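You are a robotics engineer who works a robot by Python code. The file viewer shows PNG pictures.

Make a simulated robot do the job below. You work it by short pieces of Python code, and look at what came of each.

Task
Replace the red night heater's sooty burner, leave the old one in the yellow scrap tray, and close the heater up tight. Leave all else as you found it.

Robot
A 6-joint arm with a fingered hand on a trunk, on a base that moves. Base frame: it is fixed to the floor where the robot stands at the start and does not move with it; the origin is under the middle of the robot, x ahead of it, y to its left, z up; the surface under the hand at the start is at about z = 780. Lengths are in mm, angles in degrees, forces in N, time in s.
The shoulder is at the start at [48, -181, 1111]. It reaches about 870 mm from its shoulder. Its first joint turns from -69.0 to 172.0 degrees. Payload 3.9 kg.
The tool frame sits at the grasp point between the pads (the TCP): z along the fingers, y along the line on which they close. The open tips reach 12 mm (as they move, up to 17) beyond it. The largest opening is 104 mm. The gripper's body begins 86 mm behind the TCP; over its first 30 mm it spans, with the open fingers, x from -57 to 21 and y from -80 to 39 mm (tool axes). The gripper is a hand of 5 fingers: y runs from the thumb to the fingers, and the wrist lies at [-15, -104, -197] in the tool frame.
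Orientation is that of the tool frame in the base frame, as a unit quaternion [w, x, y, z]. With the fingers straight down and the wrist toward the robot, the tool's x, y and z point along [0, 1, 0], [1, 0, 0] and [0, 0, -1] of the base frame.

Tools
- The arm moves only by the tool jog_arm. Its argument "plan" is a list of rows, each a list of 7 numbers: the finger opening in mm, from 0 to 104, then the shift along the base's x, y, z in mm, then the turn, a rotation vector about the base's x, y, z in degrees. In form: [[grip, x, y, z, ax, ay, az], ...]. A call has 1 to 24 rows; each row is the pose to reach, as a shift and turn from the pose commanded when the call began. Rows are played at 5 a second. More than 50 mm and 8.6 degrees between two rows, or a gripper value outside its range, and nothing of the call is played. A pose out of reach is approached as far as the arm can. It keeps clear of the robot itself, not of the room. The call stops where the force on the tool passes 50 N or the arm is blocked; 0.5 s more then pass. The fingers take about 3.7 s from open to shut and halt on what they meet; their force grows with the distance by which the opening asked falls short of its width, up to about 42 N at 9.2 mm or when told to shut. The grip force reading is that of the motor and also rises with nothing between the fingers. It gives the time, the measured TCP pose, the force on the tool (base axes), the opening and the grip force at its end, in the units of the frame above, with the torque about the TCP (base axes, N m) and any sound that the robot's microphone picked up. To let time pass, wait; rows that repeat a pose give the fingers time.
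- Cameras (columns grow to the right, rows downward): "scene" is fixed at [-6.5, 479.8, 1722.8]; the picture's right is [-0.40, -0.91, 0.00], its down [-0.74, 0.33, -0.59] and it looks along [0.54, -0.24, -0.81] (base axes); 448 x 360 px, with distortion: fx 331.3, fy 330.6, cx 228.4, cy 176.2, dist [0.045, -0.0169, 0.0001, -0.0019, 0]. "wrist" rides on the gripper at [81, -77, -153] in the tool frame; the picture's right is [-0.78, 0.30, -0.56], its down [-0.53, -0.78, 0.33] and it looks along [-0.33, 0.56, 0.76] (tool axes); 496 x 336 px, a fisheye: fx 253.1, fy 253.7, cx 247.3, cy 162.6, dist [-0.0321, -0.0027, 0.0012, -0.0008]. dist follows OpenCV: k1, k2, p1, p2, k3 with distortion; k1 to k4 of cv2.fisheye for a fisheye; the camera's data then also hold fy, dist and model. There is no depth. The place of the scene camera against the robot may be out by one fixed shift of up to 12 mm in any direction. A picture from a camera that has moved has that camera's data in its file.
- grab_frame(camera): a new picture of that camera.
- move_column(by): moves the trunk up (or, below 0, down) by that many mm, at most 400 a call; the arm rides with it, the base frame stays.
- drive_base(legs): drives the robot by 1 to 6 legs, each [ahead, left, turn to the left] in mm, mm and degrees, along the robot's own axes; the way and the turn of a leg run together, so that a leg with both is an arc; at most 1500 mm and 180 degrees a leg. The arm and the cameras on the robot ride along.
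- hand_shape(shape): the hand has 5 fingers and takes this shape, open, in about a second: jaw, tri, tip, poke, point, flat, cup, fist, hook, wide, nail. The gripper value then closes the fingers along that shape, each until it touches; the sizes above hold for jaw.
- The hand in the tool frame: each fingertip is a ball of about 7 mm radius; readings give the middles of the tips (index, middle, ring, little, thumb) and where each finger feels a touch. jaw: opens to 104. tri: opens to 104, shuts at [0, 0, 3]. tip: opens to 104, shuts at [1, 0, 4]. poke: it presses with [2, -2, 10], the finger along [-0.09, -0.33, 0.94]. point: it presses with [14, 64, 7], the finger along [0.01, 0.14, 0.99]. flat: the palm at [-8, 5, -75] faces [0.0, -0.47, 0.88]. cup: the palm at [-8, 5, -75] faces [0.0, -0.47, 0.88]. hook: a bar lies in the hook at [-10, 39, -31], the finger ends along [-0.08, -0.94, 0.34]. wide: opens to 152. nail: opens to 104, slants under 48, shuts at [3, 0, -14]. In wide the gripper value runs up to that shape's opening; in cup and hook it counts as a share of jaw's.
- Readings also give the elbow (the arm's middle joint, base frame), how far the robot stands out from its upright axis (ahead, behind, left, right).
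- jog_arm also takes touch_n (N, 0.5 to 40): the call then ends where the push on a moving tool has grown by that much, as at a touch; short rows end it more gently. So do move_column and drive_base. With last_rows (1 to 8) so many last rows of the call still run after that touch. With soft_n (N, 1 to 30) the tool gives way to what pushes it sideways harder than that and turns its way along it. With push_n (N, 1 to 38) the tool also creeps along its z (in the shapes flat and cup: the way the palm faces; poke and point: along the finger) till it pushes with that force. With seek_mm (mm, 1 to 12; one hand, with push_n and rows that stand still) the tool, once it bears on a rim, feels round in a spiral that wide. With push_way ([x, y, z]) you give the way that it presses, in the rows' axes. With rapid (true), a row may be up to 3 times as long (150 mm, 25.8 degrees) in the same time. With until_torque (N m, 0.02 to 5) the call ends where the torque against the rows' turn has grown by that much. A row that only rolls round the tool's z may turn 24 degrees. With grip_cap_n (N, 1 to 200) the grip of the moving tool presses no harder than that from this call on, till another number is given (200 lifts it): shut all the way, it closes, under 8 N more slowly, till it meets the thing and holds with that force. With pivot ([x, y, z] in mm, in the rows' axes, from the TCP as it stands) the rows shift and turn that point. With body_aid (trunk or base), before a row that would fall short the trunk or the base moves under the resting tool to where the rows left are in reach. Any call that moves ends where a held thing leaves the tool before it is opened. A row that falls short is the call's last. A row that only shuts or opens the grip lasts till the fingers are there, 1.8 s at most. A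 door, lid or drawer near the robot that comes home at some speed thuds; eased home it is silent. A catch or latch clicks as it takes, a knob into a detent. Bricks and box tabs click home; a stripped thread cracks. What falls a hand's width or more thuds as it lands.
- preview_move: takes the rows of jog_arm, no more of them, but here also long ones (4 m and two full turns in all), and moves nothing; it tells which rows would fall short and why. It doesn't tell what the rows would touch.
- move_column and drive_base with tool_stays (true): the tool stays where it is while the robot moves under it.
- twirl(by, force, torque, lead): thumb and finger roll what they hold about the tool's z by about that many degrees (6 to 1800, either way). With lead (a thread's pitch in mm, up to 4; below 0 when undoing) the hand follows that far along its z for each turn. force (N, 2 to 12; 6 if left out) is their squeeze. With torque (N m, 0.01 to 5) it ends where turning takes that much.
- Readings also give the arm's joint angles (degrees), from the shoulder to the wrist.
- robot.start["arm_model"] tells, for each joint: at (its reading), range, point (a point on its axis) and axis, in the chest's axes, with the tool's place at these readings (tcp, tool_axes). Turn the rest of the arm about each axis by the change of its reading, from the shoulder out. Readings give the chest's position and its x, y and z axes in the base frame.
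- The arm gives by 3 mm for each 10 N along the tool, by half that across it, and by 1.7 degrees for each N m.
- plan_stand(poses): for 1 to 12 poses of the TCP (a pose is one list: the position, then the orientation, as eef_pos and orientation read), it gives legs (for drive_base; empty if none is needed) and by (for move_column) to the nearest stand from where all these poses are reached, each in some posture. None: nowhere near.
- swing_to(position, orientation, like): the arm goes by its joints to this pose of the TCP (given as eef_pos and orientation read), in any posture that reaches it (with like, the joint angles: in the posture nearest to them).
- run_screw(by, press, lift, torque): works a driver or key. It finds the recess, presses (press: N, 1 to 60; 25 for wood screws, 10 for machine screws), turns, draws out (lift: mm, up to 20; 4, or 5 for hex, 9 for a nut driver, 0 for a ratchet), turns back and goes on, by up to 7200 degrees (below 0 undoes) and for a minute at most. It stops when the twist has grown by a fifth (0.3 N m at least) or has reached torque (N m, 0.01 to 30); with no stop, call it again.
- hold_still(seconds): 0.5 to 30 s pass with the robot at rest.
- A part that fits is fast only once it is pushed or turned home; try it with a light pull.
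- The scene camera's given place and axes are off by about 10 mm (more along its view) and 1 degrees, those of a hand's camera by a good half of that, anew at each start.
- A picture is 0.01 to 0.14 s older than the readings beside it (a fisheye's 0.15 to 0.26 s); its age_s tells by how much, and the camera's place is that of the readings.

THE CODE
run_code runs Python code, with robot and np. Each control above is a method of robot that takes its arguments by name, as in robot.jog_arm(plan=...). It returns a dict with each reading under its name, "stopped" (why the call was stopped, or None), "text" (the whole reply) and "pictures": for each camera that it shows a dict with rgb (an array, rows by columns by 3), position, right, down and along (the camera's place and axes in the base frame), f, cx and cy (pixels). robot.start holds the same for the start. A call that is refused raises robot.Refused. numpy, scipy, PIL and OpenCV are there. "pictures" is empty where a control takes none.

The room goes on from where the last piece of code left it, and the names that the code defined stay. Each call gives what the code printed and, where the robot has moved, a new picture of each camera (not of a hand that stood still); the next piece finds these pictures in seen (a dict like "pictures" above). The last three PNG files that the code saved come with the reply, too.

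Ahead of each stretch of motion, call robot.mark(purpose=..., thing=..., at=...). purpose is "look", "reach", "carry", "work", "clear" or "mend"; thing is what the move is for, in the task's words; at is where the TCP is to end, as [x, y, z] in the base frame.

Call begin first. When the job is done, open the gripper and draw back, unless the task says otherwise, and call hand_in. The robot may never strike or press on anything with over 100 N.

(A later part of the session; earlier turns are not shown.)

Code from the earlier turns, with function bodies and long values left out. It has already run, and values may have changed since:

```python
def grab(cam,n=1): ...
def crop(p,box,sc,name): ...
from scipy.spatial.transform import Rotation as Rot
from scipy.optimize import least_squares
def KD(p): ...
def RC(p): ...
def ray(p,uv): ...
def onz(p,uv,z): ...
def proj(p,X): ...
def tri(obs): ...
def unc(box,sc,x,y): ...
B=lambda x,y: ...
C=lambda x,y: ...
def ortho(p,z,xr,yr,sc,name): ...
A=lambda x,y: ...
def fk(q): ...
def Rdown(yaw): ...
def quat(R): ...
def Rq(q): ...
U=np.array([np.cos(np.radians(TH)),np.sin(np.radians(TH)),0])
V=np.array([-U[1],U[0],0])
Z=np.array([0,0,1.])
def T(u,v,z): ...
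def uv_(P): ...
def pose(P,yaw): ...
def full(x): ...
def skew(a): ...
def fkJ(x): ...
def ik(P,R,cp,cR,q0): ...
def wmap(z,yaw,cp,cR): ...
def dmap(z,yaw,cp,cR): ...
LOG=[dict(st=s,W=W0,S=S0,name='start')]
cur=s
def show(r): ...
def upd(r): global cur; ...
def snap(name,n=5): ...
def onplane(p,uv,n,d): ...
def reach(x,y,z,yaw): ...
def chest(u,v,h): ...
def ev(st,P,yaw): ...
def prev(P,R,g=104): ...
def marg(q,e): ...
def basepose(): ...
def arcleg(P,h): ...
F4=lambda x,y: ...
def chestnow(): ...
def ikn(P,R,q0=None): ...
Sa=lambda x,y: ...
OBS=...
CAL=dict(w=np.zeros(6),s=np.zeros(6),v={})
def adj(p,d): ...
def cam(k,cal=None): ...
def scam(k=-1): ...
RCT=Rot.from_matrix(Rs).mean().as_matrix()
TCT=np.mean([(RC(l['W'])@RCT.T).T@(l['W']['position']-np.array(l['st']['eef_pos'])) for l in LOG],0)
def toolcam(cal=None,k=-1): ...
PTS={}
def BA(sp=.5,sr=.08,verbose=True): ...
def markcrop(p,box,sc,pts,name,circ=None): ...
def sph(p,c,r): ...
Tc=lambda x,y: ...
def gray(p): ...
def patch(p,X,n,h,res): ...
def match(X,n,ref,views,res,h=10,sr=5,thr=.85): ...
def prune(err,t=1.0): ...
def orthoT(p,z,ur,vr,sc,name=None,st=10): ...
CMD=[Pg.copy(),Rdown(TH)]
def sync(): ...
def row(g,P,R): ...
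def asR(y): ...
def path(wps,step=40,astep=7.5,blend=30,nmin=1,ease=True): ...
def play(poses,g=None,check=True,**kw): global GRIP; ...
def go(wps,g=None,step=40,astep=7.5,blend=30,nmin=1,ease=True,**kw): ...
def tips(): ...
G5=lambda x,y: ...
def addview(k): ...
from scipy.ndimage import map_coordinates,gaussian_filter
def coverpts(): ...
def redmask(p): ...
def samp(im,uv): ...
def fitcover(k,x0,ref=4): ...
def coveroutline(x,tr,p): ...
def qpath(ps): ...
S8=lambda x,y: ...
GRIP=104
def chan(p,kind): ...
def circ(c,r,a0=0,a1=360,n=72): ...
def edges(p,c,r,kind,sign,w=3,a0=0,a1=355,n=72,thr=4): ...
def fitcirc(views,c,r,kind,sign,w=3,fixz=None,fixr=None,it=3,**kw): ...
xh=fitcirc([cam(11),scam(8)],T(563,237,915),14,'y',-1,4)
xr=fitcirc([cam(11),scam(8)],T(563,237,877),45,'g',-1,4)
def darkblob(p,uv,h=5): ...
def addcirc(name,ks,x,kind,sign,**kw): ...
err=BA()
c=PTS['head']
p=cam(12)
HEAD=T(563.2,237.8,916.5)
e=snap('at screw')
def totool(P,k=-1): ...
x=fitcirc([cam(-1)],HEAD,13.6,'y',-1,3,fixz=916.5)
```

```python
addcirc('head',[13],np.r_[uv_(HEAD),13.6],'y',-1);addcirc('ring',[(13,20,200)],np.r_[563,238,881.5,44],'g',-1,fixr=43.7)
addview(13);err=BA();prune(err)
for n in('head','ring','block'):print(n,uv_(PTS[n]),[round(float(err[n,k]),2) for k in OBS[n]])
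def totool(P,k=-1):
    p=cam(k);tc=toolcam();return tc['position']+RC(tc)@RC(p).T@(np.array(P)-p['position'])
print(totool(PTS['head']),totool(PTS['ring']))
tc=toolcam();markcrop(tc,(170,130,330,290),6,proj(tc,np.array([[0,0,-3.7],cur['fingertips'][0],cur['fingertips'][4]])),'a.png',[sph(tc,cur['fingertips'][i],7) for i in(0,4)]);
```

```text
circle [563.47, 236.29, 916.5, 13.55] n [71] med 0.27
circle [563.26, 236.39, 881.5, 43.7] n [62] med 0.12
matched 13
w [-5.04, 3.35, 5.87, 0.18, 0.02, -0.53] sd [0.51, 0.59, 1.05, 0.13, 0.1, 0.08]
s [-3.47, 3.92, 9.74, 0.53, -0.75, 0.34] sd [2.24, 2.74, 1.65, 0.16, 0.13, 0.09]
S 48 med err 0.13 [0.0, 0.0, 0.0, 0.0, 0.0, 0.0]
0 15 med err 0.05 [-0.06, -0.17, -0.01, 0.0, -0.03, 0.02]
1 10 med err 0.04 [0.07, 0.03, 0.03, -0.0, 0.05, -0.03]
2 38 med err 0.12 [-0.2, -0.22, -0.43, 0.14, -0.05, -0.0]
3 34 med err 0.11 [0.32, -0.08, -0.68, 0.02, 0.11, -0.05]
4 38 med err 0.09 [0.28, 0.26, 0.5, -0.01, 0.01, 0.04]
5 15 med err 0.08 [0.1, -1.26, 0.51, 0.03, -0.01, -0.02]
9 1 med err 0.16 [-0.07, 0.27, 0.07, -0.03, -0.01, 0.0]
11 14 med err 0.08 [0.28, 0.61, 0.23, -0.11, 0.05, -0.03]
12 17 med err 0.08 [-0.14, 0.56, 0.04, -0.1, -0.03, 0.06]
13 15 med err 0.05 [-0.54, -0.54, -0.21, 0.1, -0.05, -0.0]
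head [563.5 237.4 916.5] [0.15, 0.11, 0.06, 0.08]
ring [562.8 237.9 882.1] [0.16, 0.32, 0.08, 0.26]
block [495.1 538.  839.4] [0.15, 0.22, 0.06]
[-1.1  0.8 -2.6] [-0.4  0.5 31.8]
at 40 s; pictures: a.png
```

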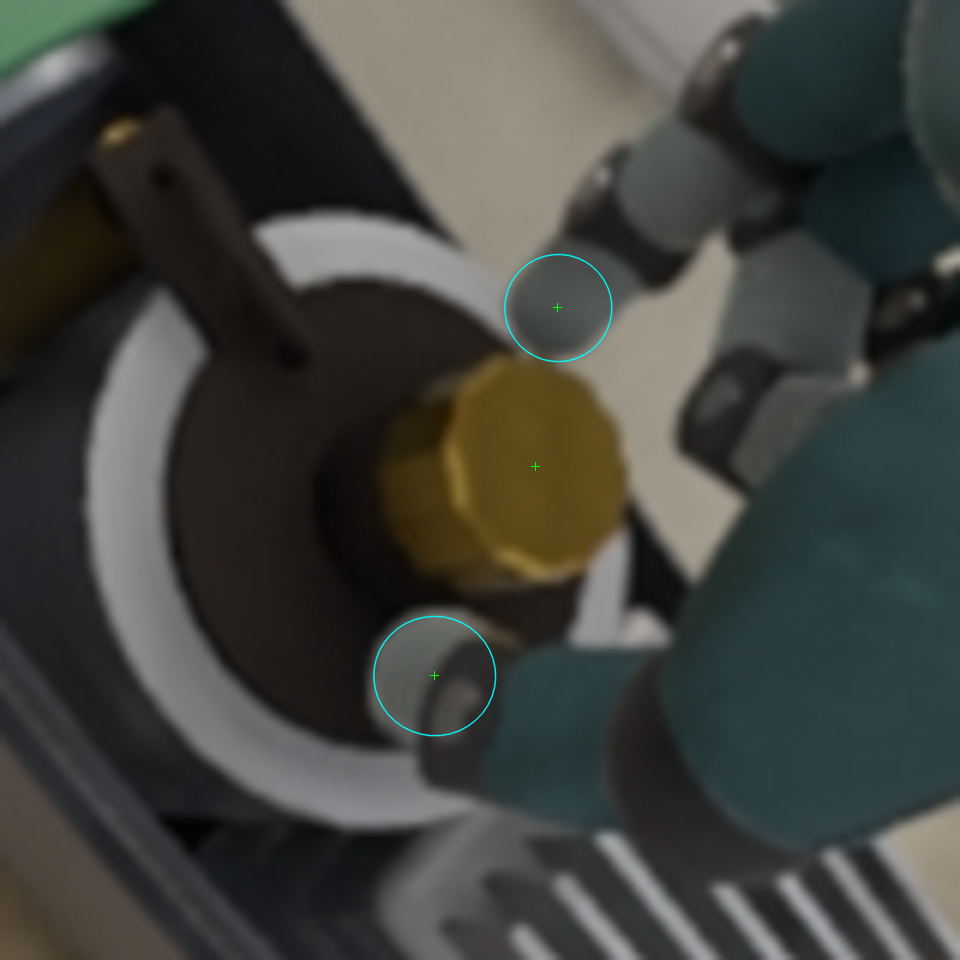

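```python
robot.mark(purpose='work',thing="burner's thumb screw",at=(CMD[0]+Z*6).tolist())
SCREWCMD=CMD[0].copy()
r=upd(robot.twirl(by=-720,force=10,lead=-1.5));print(r['text'])
e=snap('twirl1')
crop(e['W'],(170,130,330,290),6,'a.png')
```

```text
stopped: None | t 100.4 pos [462.6, 402.2, 915.7] uv [564.7 238.6 915.7] yaw/tilt [43.  -0.3 -0.1] F [0.2, -0.6, 0.2] M [0.01, 0.0, 0.02] w 30.1 gf 0.0 q [8.1, 36.2, 0.0, 99.4, 38.9, -68.2, -2.9]
    {'mean force': [0.24, -0.13, -0.14], 'fingers rolled': -720.0, 'strokes': 5}
time: 100.4
eef_pos: [462.6, 402.2, 915.7]
orientation: [0.002, 0.399, 0.917, 0.002]
force: [0.2, -0.6, 0.2]
mean force: [0.24, -0.13, -0.14]
wrist_torque: [0.01, 0.0, 0.02]
gripper_width: 30.1
grasp_force: 0.0
shape: tip
fingertips: [[0.4, 23.0, 3.1], [-7.8, -4.6, -47.9], [-25.4, -7.0, -55.1], [-36.6, -8.6, -63.0], [0.5, -22.3, 3.4]]
joint angles: [8.1, 36.2, 0.0, 99.4, 38.9, -68.2, -2.9]
elbow: [113.9, 190.1, 1057.6]
trunk travel left (down, up): [-422.0, 35.0]
robot x, y, heading: [-161.4, 458.7, 34.6]
stands out: [531.0, 291.0, 288.0, 469.0]
chest position: [-184.5, 436.9, 1318.8]
chest axes: [[0.8238, 0.5669, -0.0045], [-0.5669, 0.8238, 0.0034], [0.0056, -0.0002, 1.0]]
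fingers rolled: -720.0
strokes: 5
log 14 twirl1
at 100 s; pictures: scene, wrist, a.png
```

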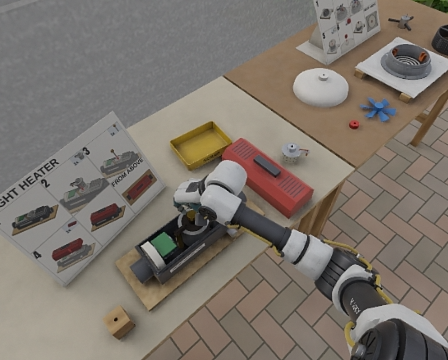

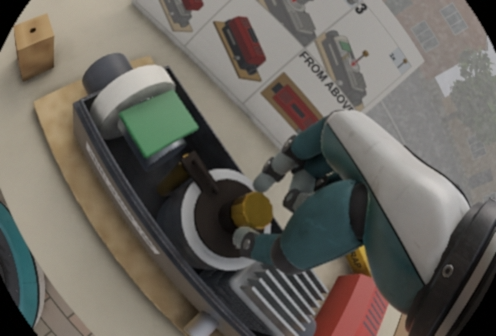

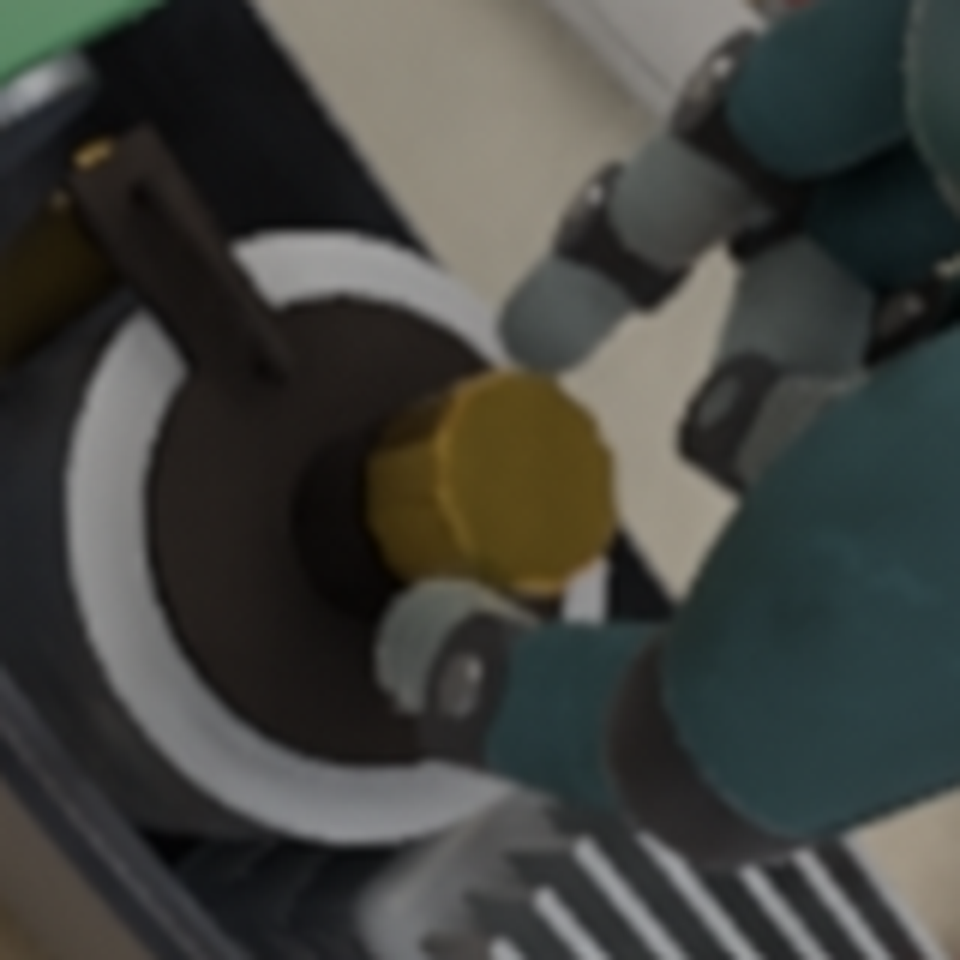

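```python
def headz(k,z0=917,a=(20,200)):
    p=adj(LOG[k]['W'],CAL['w'])
    xr=fitcirc([(p,*a)],T(563,238,882),43.7,'g',-1,4,fixz=882,fixr=43.65);xh=fitcirc([p],T(xr[0],xr[1],z0),13.6,'y',-1,3,fixz=z0)
    o=p['position'];d=T(*xh[:3])-o;t=((T(*xr[:3])-o)[:2]@d[:2])/(d[:2]@d[:2]);X=o+t*d
    tc=toolcam();print('head z %.2f'%X[2],'miss',uv_(X)[:2]-xr[:2],'in tool',tc['position']+RC(tc)@RC(p).T@(X-o));return X[2]
headz(13);headz(14,918)
```

```text
circle [563.15, 236.42, 882.0, 43.65] n [62] med 0.12
circle [563.17, 236.53, 917.0, 13.49] n [71] med 0.27
head z 916.96 miss [0.  0.1] in tool [-0.7  0.6 -3.1]
circle [562.55, 238.29, 882.0, 43.65] n [64] med 0.18
circle [563.54, 238.12, 918.0, 13.55] n [69] med 0.27
head z 919.24 miss [0.1 0.2] in tool [ 0.3 -2.1 -3.4]
at 100 s; pictures: none, as the robot has not moved
```

```python
r=upd(robot.twirl(by=-1440,force=8,lead=-1.25));print(r['text'])
e=snap('twirl2')
crop(e['W'],(170,130,330,290),6,'a.png')
```

```text
stopped: None | t 162.3 pos [463.0, 400.5, 918.4] uv [564.5 236.8 918.4] yaw/tilt [123.2  -0.2  -0.3] F [-0.2, 0.1, 0.3] M [0.02, 0.02, 0.0] w 28.3 gf 0.1 q [40.1, 31.8, 0.0, 58.1, 62.0, -108.0, -95.3]
    {'mean force': [-0.19, 0.01, -0.52], 'fingers rolled': -800.0, 'strokes': 5}
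time: 162.3
eef_pos: [463.0, 400.5, 918.4]
orientation: [0.002, -0.286, 0.958, 0.002]
force: [-0.2, 0.1, 0.3]
mean force: [-0.19, 0.01, -0.52]
wrist_torque: [0.02, 0.02, 0.0]
gripper_width: 28.3
grasp_force: 0.1
shape: tip
fingertips: [[-0.5, 22.1, 4.0], [-7.3, -3.0, -52.5], [-25.2, -6.1, -59.1], [-36.5, -8.7, -65.4], [0.5, -22.3, 3.4]]
joint angles: [40.1, 31.8, 0.0, 58.1, 62.0, -108.0, -95.3]
elbow: [215.0, 284.4, 1124.5]
trunk travel left (down, up): [-422.0, 35.0]
robot x, y, heading: [-161.4, 458.7, 34.6]
stands out: [547.0, 291.0, 288.0, 557.0]
chest position: [-183.0, 438.0, 1318.6]
chest axes: [[0.8238, 0.5669, -0.0053], [-0.5669, 0.8238, 0.0034], [0.0064, 0.0002, 1.0]]
fingers rolled: -800.0
strokes: 5
log 15 twirl2
at 162 s; pictures: scene, wrist, a.png
```

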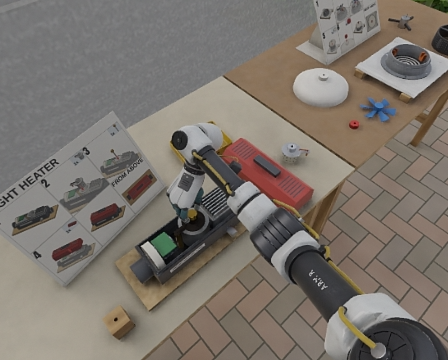

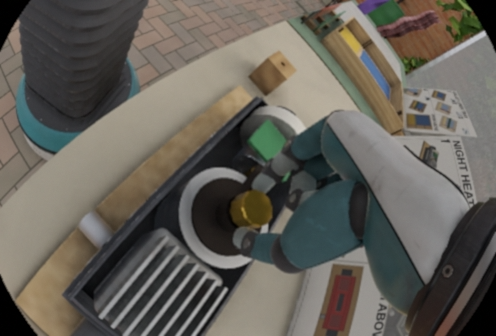

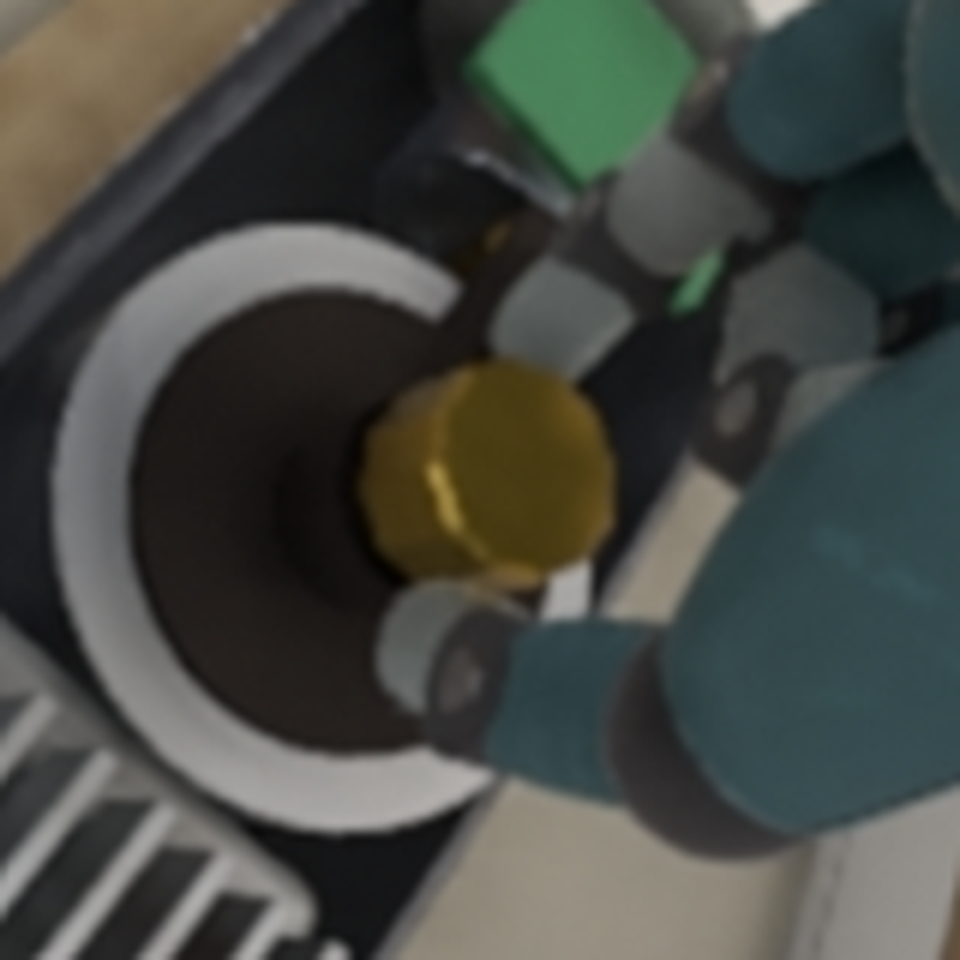

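```python
headz(15,922,(105,285))
addcirc('ring',[(14,20,200),(15,105,285)],np.r_[563,238,882,44],'g',-1,fixr=43.65)
for k in(13,14,15): OBS['block'][k]=darkblob(cam(k),proj(cam(k),PTS['block']),4)
addview(14);addview(15);err=BA(sp=.8,sr=.12);prune(err)
for n in('head','ring','block','bhole'):print(n,uv_(PTS[n]),[round(float(err[n,k]),2) for k in OBS[n]])
headz(15,922,(105,285))
```

```text
circle [563.76, 236.17, 882.0, 43.65] n [72] med 0.11
circle [564.59, 236.64, 922.0, 13.77] n [70] med 0.28
head z 923.05 miss [ 0.4 -0.2] in tool [ 1.2 -1.1 -3.6]
circle [562.55, 238.29, 882.0, 43.65] n [64] med 0.18
circle [563.76, 236.17, 882.0, 43.65] n [72] med 0.11
matched 14
matched 0
w [-5.21, 3.11, 5.57, 0.15, 0.06, -0.52] sd [0.53, 0.67, 1.07, 0.16, 0.11, 0.1]
s [-3.86, 3.71, 8.78, 0.53, -0.74, 0.35] sd [2.53, 2.85, 1.9, 0.16, 0.15, 0.1]
S 48 med err 0.13 [0.0, 0.0, 0.0, 0.0, 0.0, 0.0]
0 15 med err 0.05 [-0.09, -0.26, 0.01, -0.01, -0.03, 0.01]
1 10 med err 0.04 [0.09, 0.04, 0.04, -0.01, 0.05, -0.04]
2 38 med err 0.11 [-0.26, -0.26, -0.64, 0.14, -0.02, 0.01]
3 34 med err 0.11 [0.35, -0.28, -1.13, 0.05, 0.11, -0.06]
4 38 med err 0.08 [0.42, 0.29, 0.9, 0.03, -0.02, 0.05]
5 15 med err 0.08 [0.16, -1.53, 1.02, 0.02, -0.04, -0.04]
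9 1 med err 0.09 [-0.09, 0.42, 0.11, -0.05, -0.01, 0.0]
11 14 med err 0.09 [0.29, 0.38, 0.68, -0.11, 0.04, -0.05]
12 17 med err 0.05 [-0.02, 0.52, 0.12, -0.12, -0.08, 0.09]
13 16 med err 0.04 [-0.62, -0.52, -0.31, 0.07, -0.08, 0.01]
14 16 med err 0.07 [0.01, 0.3, -0.64, 0.05, 0.09, -0.07]
15 2 med err 0.17 [-0.23, -0.2, 0.17, -0.02, 0.01, 0.05]
head [564.3 237.1 915. ] [0.15, 0.12, 0.05, 0.07]
ring [564.1 237.4 879.5] [0.12, 0.35, 0.12, 0.2, 0.09, 0.14]
block [495.3 538.3 839.8] [0.16, 0.27, 0.16, 0.12, 0.25, 0.19]
bhole [ 579.4 -205.9  848.2] [0.18, 0.08, 0.3, 0.09]
circle [563.61, 236.14, 882.0, 43.65] n [72] med 0.11
circle [564.53, 236.65, 922.0, 13.79] n [69] med 0.3
head z 923.16 miss [ 0.4 -0.3] in tool [ 1.4 -1.1 -3.7]
at 162 s; pictures: none, as the robot has not moved
```

```python
r=upd(robot.twirl(by=-1080,force=8,lead=-1.5));print(r['text'])
e=snap('twirl3')
crop(e['W'],(170,130,330,290),6,'a.png')
```

```text
stopped: it has come off its thread and is still held | t 178.6 pos [461.8, 401.2, 924.0] uv [563.6 237.9 924. ] yaw/tilt [123.4  -0.4   0.2] F [-0.2, -1.1, -0.5] M [-0.02, -0.03, -0.02] w 20.4 gf 8.0 q [40.5, 31.8, 0.0, 58.4, 62.4, -108.8, -94.6]
    {'touch': [[0.7, 12.2, 4.4], None, None, None, [0.5, -13.8, 2.7]], 'fingers rolled': -180.0, 'strokes': 2}
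time: 178.6
eef_pos: [461.8, 401.2, 924.0]
orientation: [-0.003, -0.287, 0.958, 0.003]
force: [-0.2, -1.1, -0.5]
wrist_torque: [-0.02, -0.03, -0.02]
gripper_width: 20.4
grasp_force: 8.0
shape: tip
fingertips: [[-0.3, 17.3, 3.6], [-8.5, -3.2, -58.3], [-25.0, -4.1, -65.6], [-37.0, -5.7, -70.0], [0.4, -19.2, 2.3]]
touch: [[0.7, 12.2, 4.4], -, -, -, [0.5, -13.8, 2.7]]
joint angles: [40.5, 31.8, 0.0, 58.4, 62.4, -108.8, -94.6]
elbow: [218.3, 284.6, 1124.9]
trunk travel left (down, up): [-422.0, 35.0]
robot x, y, heading: [-161.4, 458.7, 34.6]
stands out: [547.0, 291.0, 288.0, 556.0]
chest position: [-182.8, 438.0, 1318.6]
chest axes: [[0.8238, 0.5669, -0.0055], [-0.5669, 0.8238, 0.0036], [0.0065, 0.0002, 1.0]]
fingers rolled: -180.0
strokes: 2
stopped: it has come off its thread and is still held
log 16 twirl3
at 179 s; pictures: scene, wrist, a.png
```

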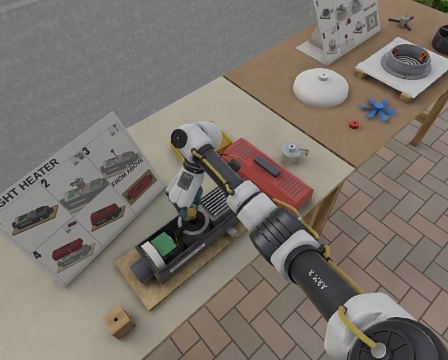

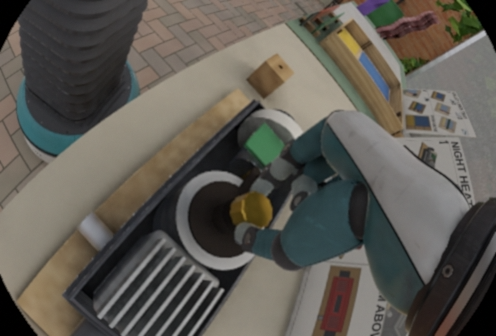

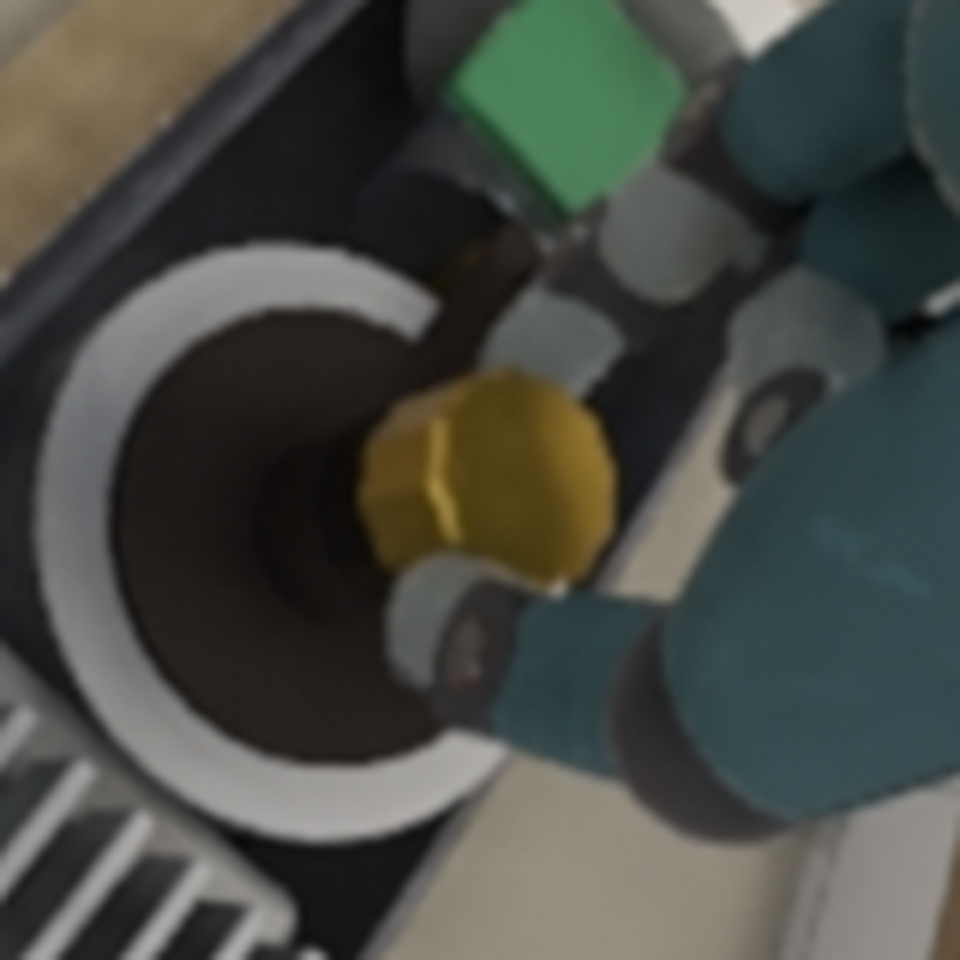

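```python
def estpose(k=-1):
    p=adj(LOG[k]['W'],np.zeros(6));R=RC(p)@RCT.T;st=LOG[k]['st']
    return (p['position']-R@TCT+np.array(st['eef_pos']))/2,Rot.from_matrix([R,Rq(st['orientation'])]).mean().as_matrix()
Rs=[Rq(l['st']['orientation']).T@RC(l['W']) for l in LOG];RCT2=Rot.from_matrix(Rs).mean().as_matrix()
tt=np.array([(RC(l['W'])@RCT2.T).T@(l['W']['position']-np.array(l['st']['eef_pos'])) for l in LOG]);print(tt.mean(0),tt.std(0),TCT,Rot.from_matrix(RCT2@RCT.T).as_rotvec(degrees=True)*100)
print(np.std([Rot.from_matrix(R@RCT2.T).as_rotvec(degrees=True) for R in Rs],0)*100)
CMD[0]=T(563.7,237.6,923.6);CMD[1]=asR(105.1)
ps=path([(T(563.7,237.6,930),103),(T(563.7,237.6,1015),55)],step=14,blend=3)
qpath(ps)
q=cur['joint angles']
for P,y in[(T(540,330,1015),55),(T(520,420,1005),58),(T(500,500,980),60),(T(495,538,945),62),(T(495,538,880),62),(T(495,538,945),50),(T(495,538,945),70)]:
    print(uv_(P),y,ikn(P,asR(y),[20,0,0,100,30,-90,-30])[:2])
print('fan top',uv_(tri([(cam(11),unc((40,90),4,205,190)),(scam(8),S8(229,659))])[0]),uv_(onplane(scam(8),S8(235,715),U,563)))
```

```text
[  81.6  -76.4 -153.4] [1.2 0.8 0.7] [  82.2  -76.2 -153. ] [-3.6  2.1  2.4]
[8.5 8.4 6.9]
[563.7 237.6 929.1] [  39.7   32.6    0.    59.8   63.3 -107.9  -92.5] 0.0 [ 291.9  199.2 1122.7]
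[563.7 237.6 941.3] [  36.1   35.     0.    66.7   67.3 -105.   -83.2] 0.0 [ 278.8  183.4 1117. ]
[563.7 237.6 953.6] [  32.7   37.4    0.    73.1   70.3 -101.3  -73.9] 0.0 [ 265.9  167.6 1113.6]
[563.7 237.6 965.9] [ 29.6  39.9   0.   78.9  72.3 -97.2 -65. ] 0.0 [ 253.8  152.5 1112.4]
[563.7 237.6 977.2] [ 26.9  42.1   0.   83.9  73.1 -93.3 -56.8] 0.0 [ 243.4  139.4 1113. ]
[563.7 237.6 989.5] [ 24.2  44.4   0.   88.9  73.1 -89.3 -47.9] 0.0 [ 233.   126.3 1115. ]
[ 563.7  237.6 1001.8] [ 21.7  46.5   0.   93.6  72.  -85.6 -38.9] 0.0 [ 223.9  114.6 1118. ]
[ 563.7  237.6 1011.2] [ 20.   48.    0.   96.9  70.5 -83.1 -31.9] 0.0 [ 217.8  106.8 1120.7]
[ 563.7  237.6 1015. ] [ 19.4  48.5   0.   98.2  69.7 -82.3 -29. ] 0.0 [ 215.7  104.1 1121.8]
[ 540.  330. 1015.] 55 (array([ 20.1,  33.4,   0. , 109. ,  54.5, -91.1, -20.9]), np.float64(0.0007831269248252213))
[ 520.  420. 1005.] 58 (array([  22.8,   12.8,    0. ,  111. ,   37. , -100.7,  -25.5]), np.float64(0.007260665443181792))
[500. 500. 980.] 60 (array([  22.6,   -5.4,    0. ,  107.7,   19.5, -101.1,  -34. ]), np.float64(0.16288252717247373))
[495. 538. 945.] 62 (array([ 21.4, -11.6,   0. , 101.6,  13.9, -95.3, -39.3]), np.float64(0.14182338602715971))
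[495. 538. 880.] 62 (array([ 17.8, -10.2,   0. ,  94.2,  15.4, -84.8, -42.5]), np.float64(0.19283266167116905))
[495. 538. 945.] 50 (array([ 19.1, -15.5,   0. , 103.3,   4.3, -90.8, -31.4]), np.float64(0.0021150467762783226))
[495. 538. 945.] 70 (array([ 23.2,  -9.4,   0. ,  99.7,  19.7, -98.2, -44.6]), np.float64(0.12501846101516242))
fan top [597.1 362.2 868.9] [563.  378.9 877.4]
at 179 s; pictures: none, as the robot has not moved
```

```python
RCT=RCT2;TCT=np.array([81.35,-76.65,-153.3])
robot.mark(purpose='carry',thing="burner's thumb screw",at=T(495.3,538.3,880).tolist())
r=go([(T(563.7,237.6,930),103),(T(563.7,237.6,1010),62)],g=0,step=13,blend=3,grip_cap_n=10)
e=snap('screw out')
crop(e['W'],(130,130,330,310),5,'a.png');crop(e['S'],(160,170,230,260),11,'b.png')
```

```text
stopped: None | t 180.7 pos [461.7, 401.0, 1012.0] uv [ 563.4  237.7 1012. ] yaw/tilt [80.1 -0.2 -0.2] F [-0.3, 0.2, -1.7] M [0.02, -0.01, 0.02] w 20.7 gf 10.6 q [21.7, 47.4, 0.0, 95.6, 72.5, -85.7, -36.9]
    {'touch': [[-0.3, 11.4, 3.8], None, None, None, [-1.6, -14.4, 2.9]], "joints allow a turn about the tool's z of": [140.0, -40.0]}
log 17 screw out
at 181 s; pictures: scene, wrist, a.png, b.png
```

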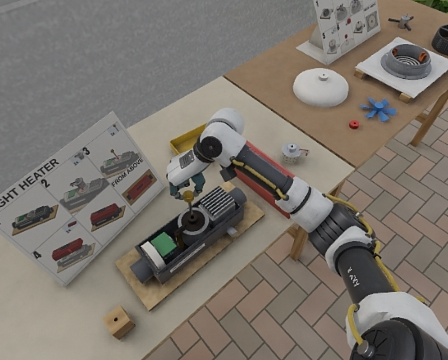

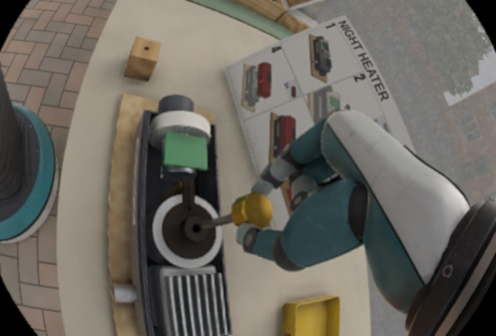

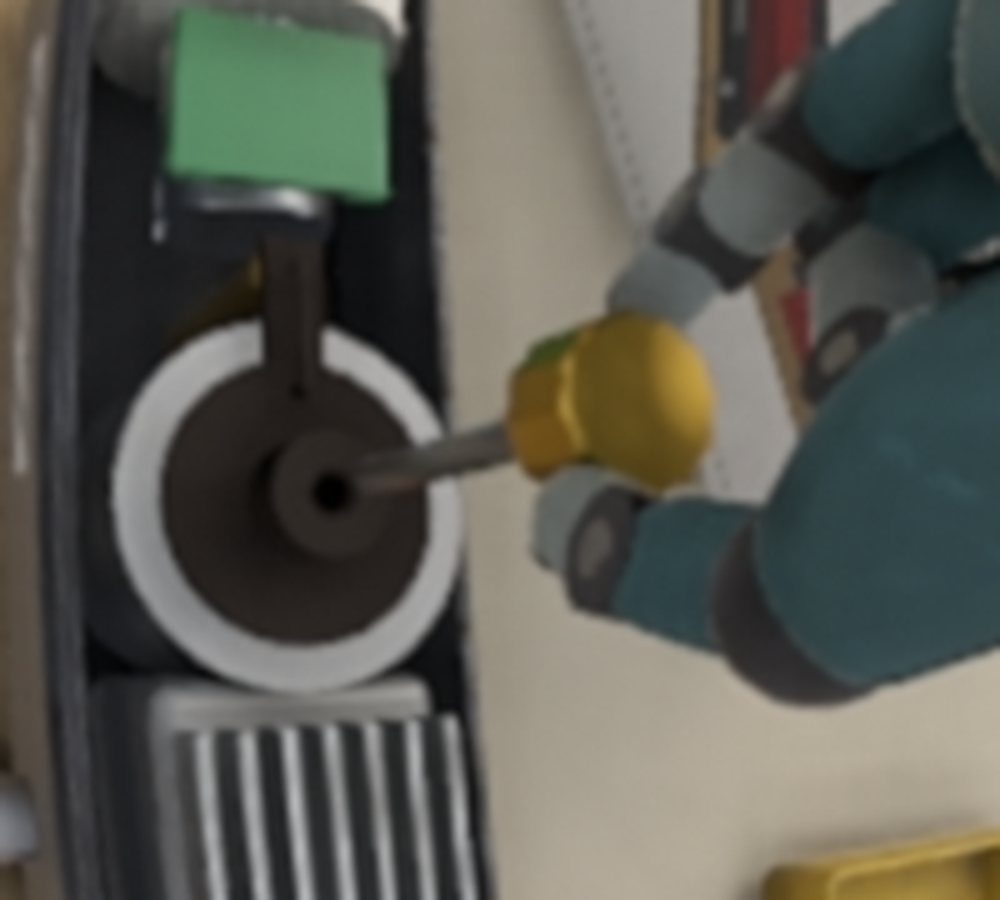

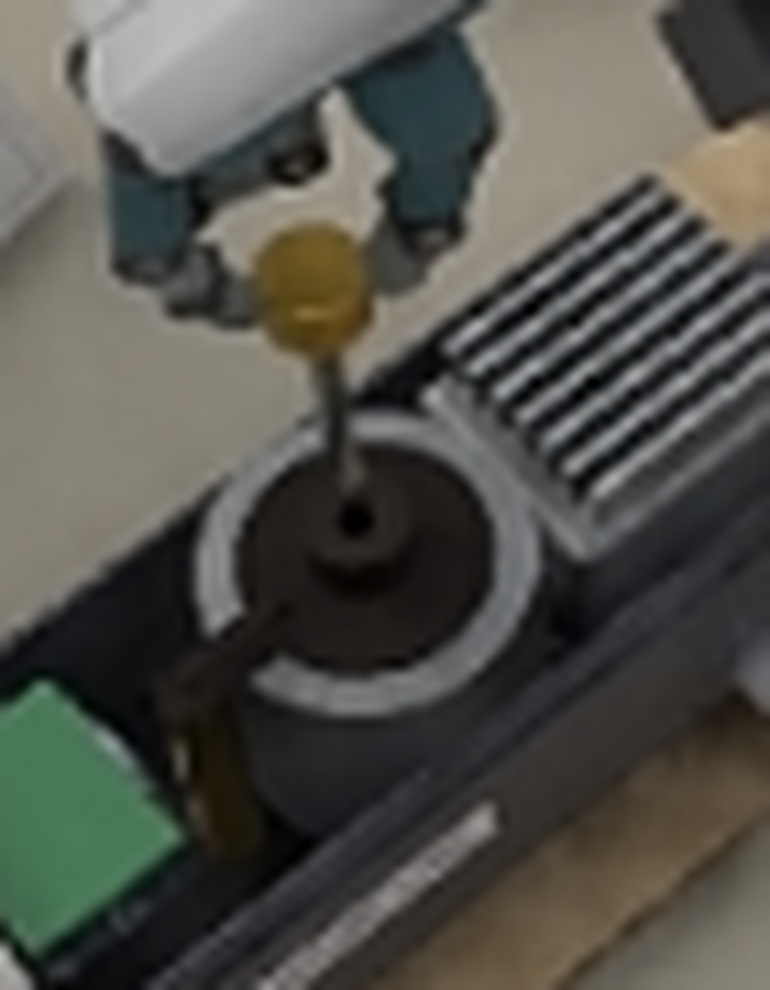

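```python
k=17
OBS['hub']={17:unc((130,130),5,331,492),'S':unc((160,170),11,356,520)}
OBS['block'][17]=darkblob(cam(17),proj(cam(17),PTS['block']),4)
addcirc('ring',[17],np.r_[564,237.5,880,44],'g',-1)
addview(17);err=BA(sp=.9,sr=.1,verbose=False);prune(err);print(CAL['w'])
for n in('hub','ring','block'):print(n,uv_(PTS[n]),[round(float(err[n,k]),2) for k in OBS[n]])
X,e_=tri([(cam(17),unc((130,130),5,366,476)),(scam(17),unc((160,170),11,348,474))]);print('tip',uv_(X),e_,totool(X))
TIPT=totool(X)
BH=PTS['block']
Pt=BH+Z*10-asR(62)@TIPT;print(uv_(Pt))
r=go([(T(545,310,1020),62),(T(505,460,1005),62),(Pt+Z*18,62),(Pt,62)],step=36,blend=25)
e=snap('over block')
crop(e['W'],(150,170,290,280),8,'a.png');crop(e['S'],(70,260,150,350),10,'b.png')
```

```text
circle [565.04, 236.19, 880.0, 44.29] n [66] med 0.16
matched 7
[-5.7  2.9  6.6  0.2  0.  -0.5]
hub [564.2 238.8 900.1] [0.06, 0.16]
ring [564.1 238.  879.2] [0.11, 0.25, 0.07, 0.21, 0.12, 0.13, 0.28]
block [495.7 538.7 838.8] [0.19, 0.24, 0.21, 0.11, 0.27, 0.37, 0.2]
tip [561.9 239.2 925.9] [1.0, 1.0] [ 1.  -1.3 86.2]
[497.3 539.4 935. ]
NOT PLAYED would fall short: row 11, 12 (row 11: the arm would meet the robot's body; short by 15.0 mm and 0.0 degrees; another posture of the arm reaches the last pose; with body_aid the robot looks for a place from which the rows are in reach)
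fingertips at the last pose, as now bent (base frame): [[308.0, 683.0, 933.0], [313.0, 663.0, 996.0], [329.0, 659.0, 1002.0], [340.0, 655.0, 1007.0], [303.0, 648.0, 934.0]]
log 18 over block
at 181 s; pictures: scene, wrist, a.png, b.png
```

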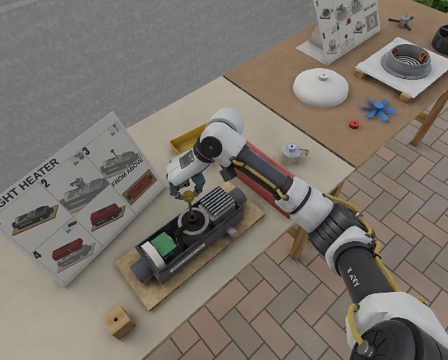

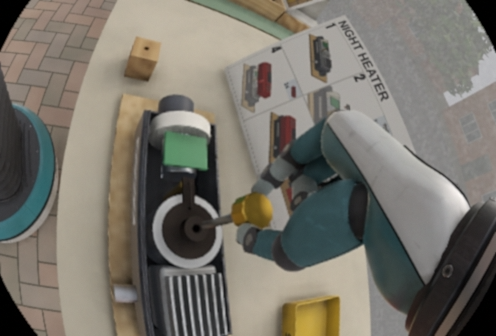

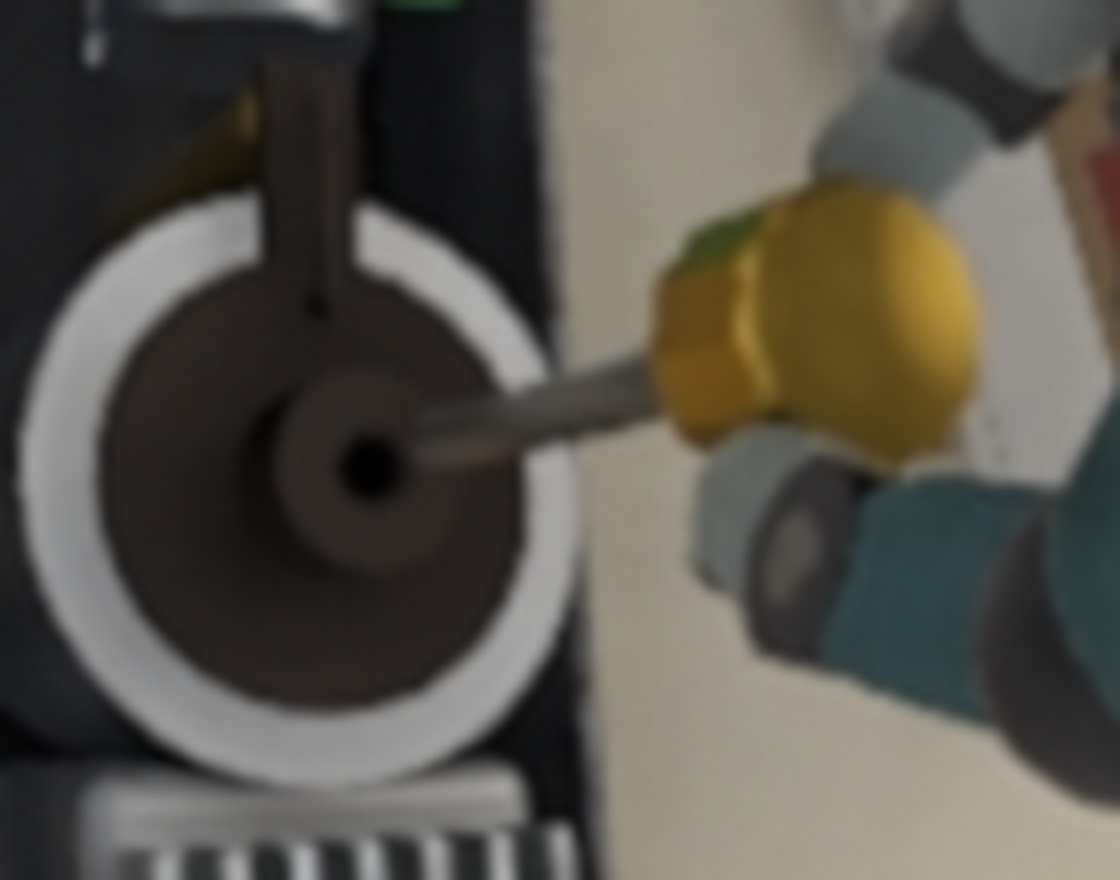

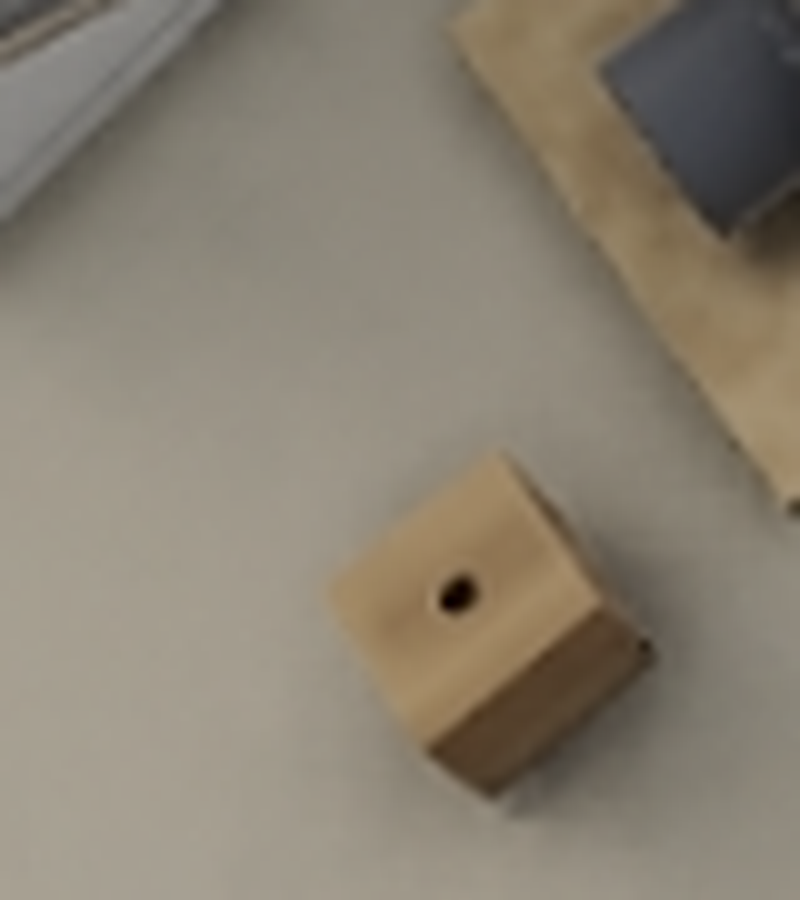

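```python
def pv(ps,g=None): return robot.preview_move(plan=[row(GRIP if g is None else g,P,R) for P,R in ps])['text'].split('\n')[0]
for y in(70,76,82,88,95):
    Pt=BH+Z*10-asR(y)@TIPT
    print(y,pv(path([(T(545,310,1015),62),(T(505,460,1000),(62+y)/2),(Pt+Z*18,y),(Pt,y),(Pt-Z*70+V*5,y)],36,blend=25)))
```

```text
70 every row is in reach
76 every row is in reach
82 every row is in reach
88 every row is in reach
95 every row is in reach
at 181 s; pictures: scene, wrist
```

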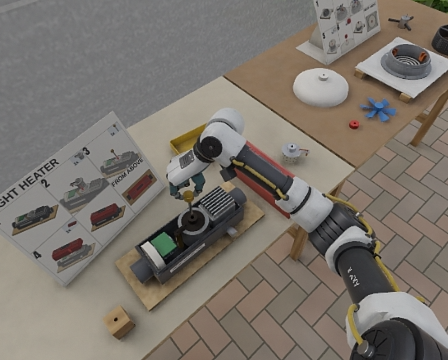

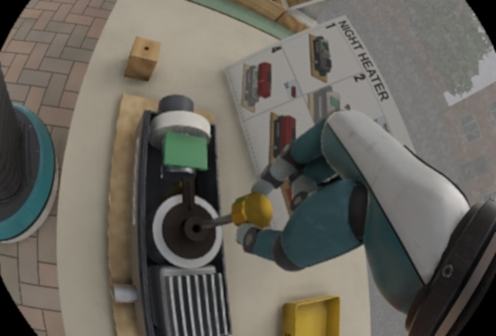

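```python
YB=78
Pt=BH+Z*10-asR(YB)@TIPT
r=go([(T(545,310,1015),63),(T(505,460,1000),70),(Pt+Z*18,YB),(Pt,YB)],step=36,blend=25)
e=snap('over block')
crop(e['W'],(150,170,290,280),8,'a.png');crop(e['S'],(70,260,150,350),10,'b.png')
```

```text
stopped: None | t 183.3 pos [303.2, 667.2, 938.6] uv [495.5 540.  938.6] yaw/tilt [96.2 -0.2 -0. ] F [0.2, -0.4, -1.9] M [0.0, 0.01, 0.04] w 20.7 gf 9.9 q [24.8, -8.1, 0.0, 96.7, 24.4, -100.1, -50.7]
    {'touch': [[0.2, 12.8, 3.8], None, None, None, [0.4, -13.8, 2.8]], "joints allow a turn about the tool's z of": [10.0, -40.0]}
log 19 over block
at 183 s; pictures: scene, wrist, a.png, b.png
```

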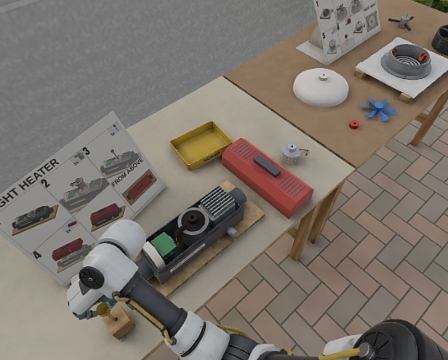

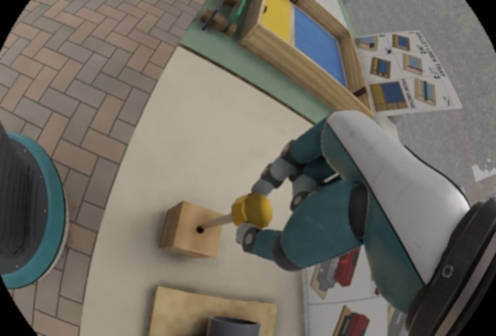

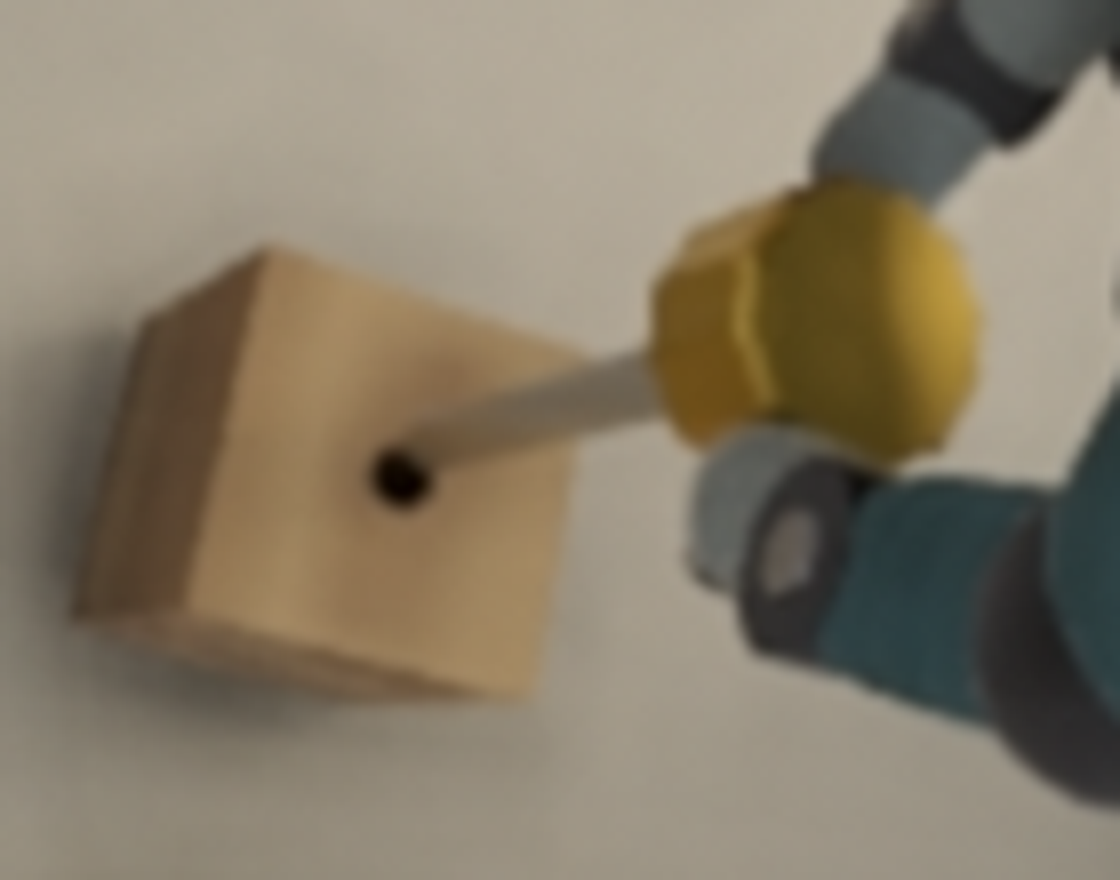

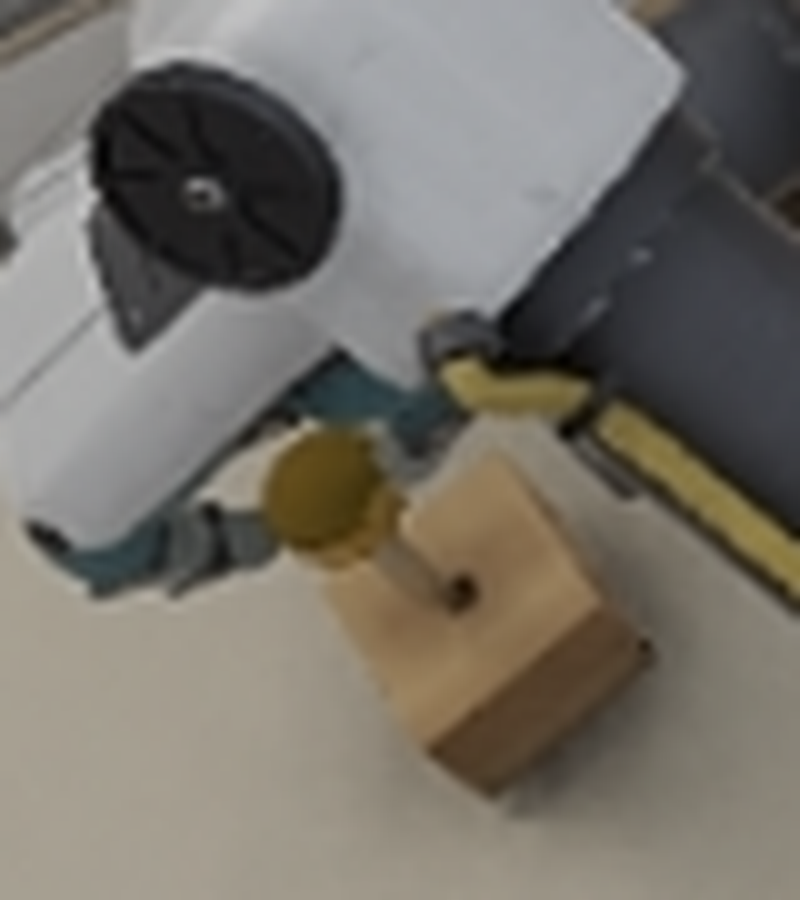

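```python
k=19
hp=darkblob(cam(k),unc((150,170),8,400,480),6);OBS['block'][k]=hp
err=BA(sp=.9,sr=.1,verbose=False);print(CAL['w'],CAL['v'][k],uv_(PTS['block']),totool(PTS['block']))
tc=toolcam()
def cylpts(p,a,b,r):
    a=np.array(a,float);b=np.array(b,float);n=np.cross(b-a,a-p['position']);n/=np.linalg.norm(n);m=np.cross(b-a,n);m/=np.linalg.norm(m);t=np.linspace(0,1,10)[:,None];th=np.linspace(0,2*np.pi,30)[:,None]
    return [proj(p,a*(1-t)+b*t+s_*r*n) for s_ in(1,-1)]+[proj(p,c+r*(n*np.cos(th)+m*np.sin(th))) for c in(a,b)]
hd=onz(tc,unc((150,170),8,865,325),-4);print('head top in tool',hd)
tp=onz(tc,unc((150,170),8,437,445),86);print('tip in tool',tp)
markcrop(tc,(180,190,280,250),12,[hp,proj(tc,tp+[0,0,12])],'a.png',cylpts(tc,hd,tp,4));
```

```text
[-5.7  2.9  6.7  0.2  0.  -0.5] [-0.2 -0.2  0.   0.  -0.   0. ] [496.  538.4 838.9] [-1.5 -4.1 99.2]
head top in tool [ 0.2 -2.5 -4. ]
tip in tool [ 0.4 -1.7 86. ]
at 183 s; pictures: a.png
```

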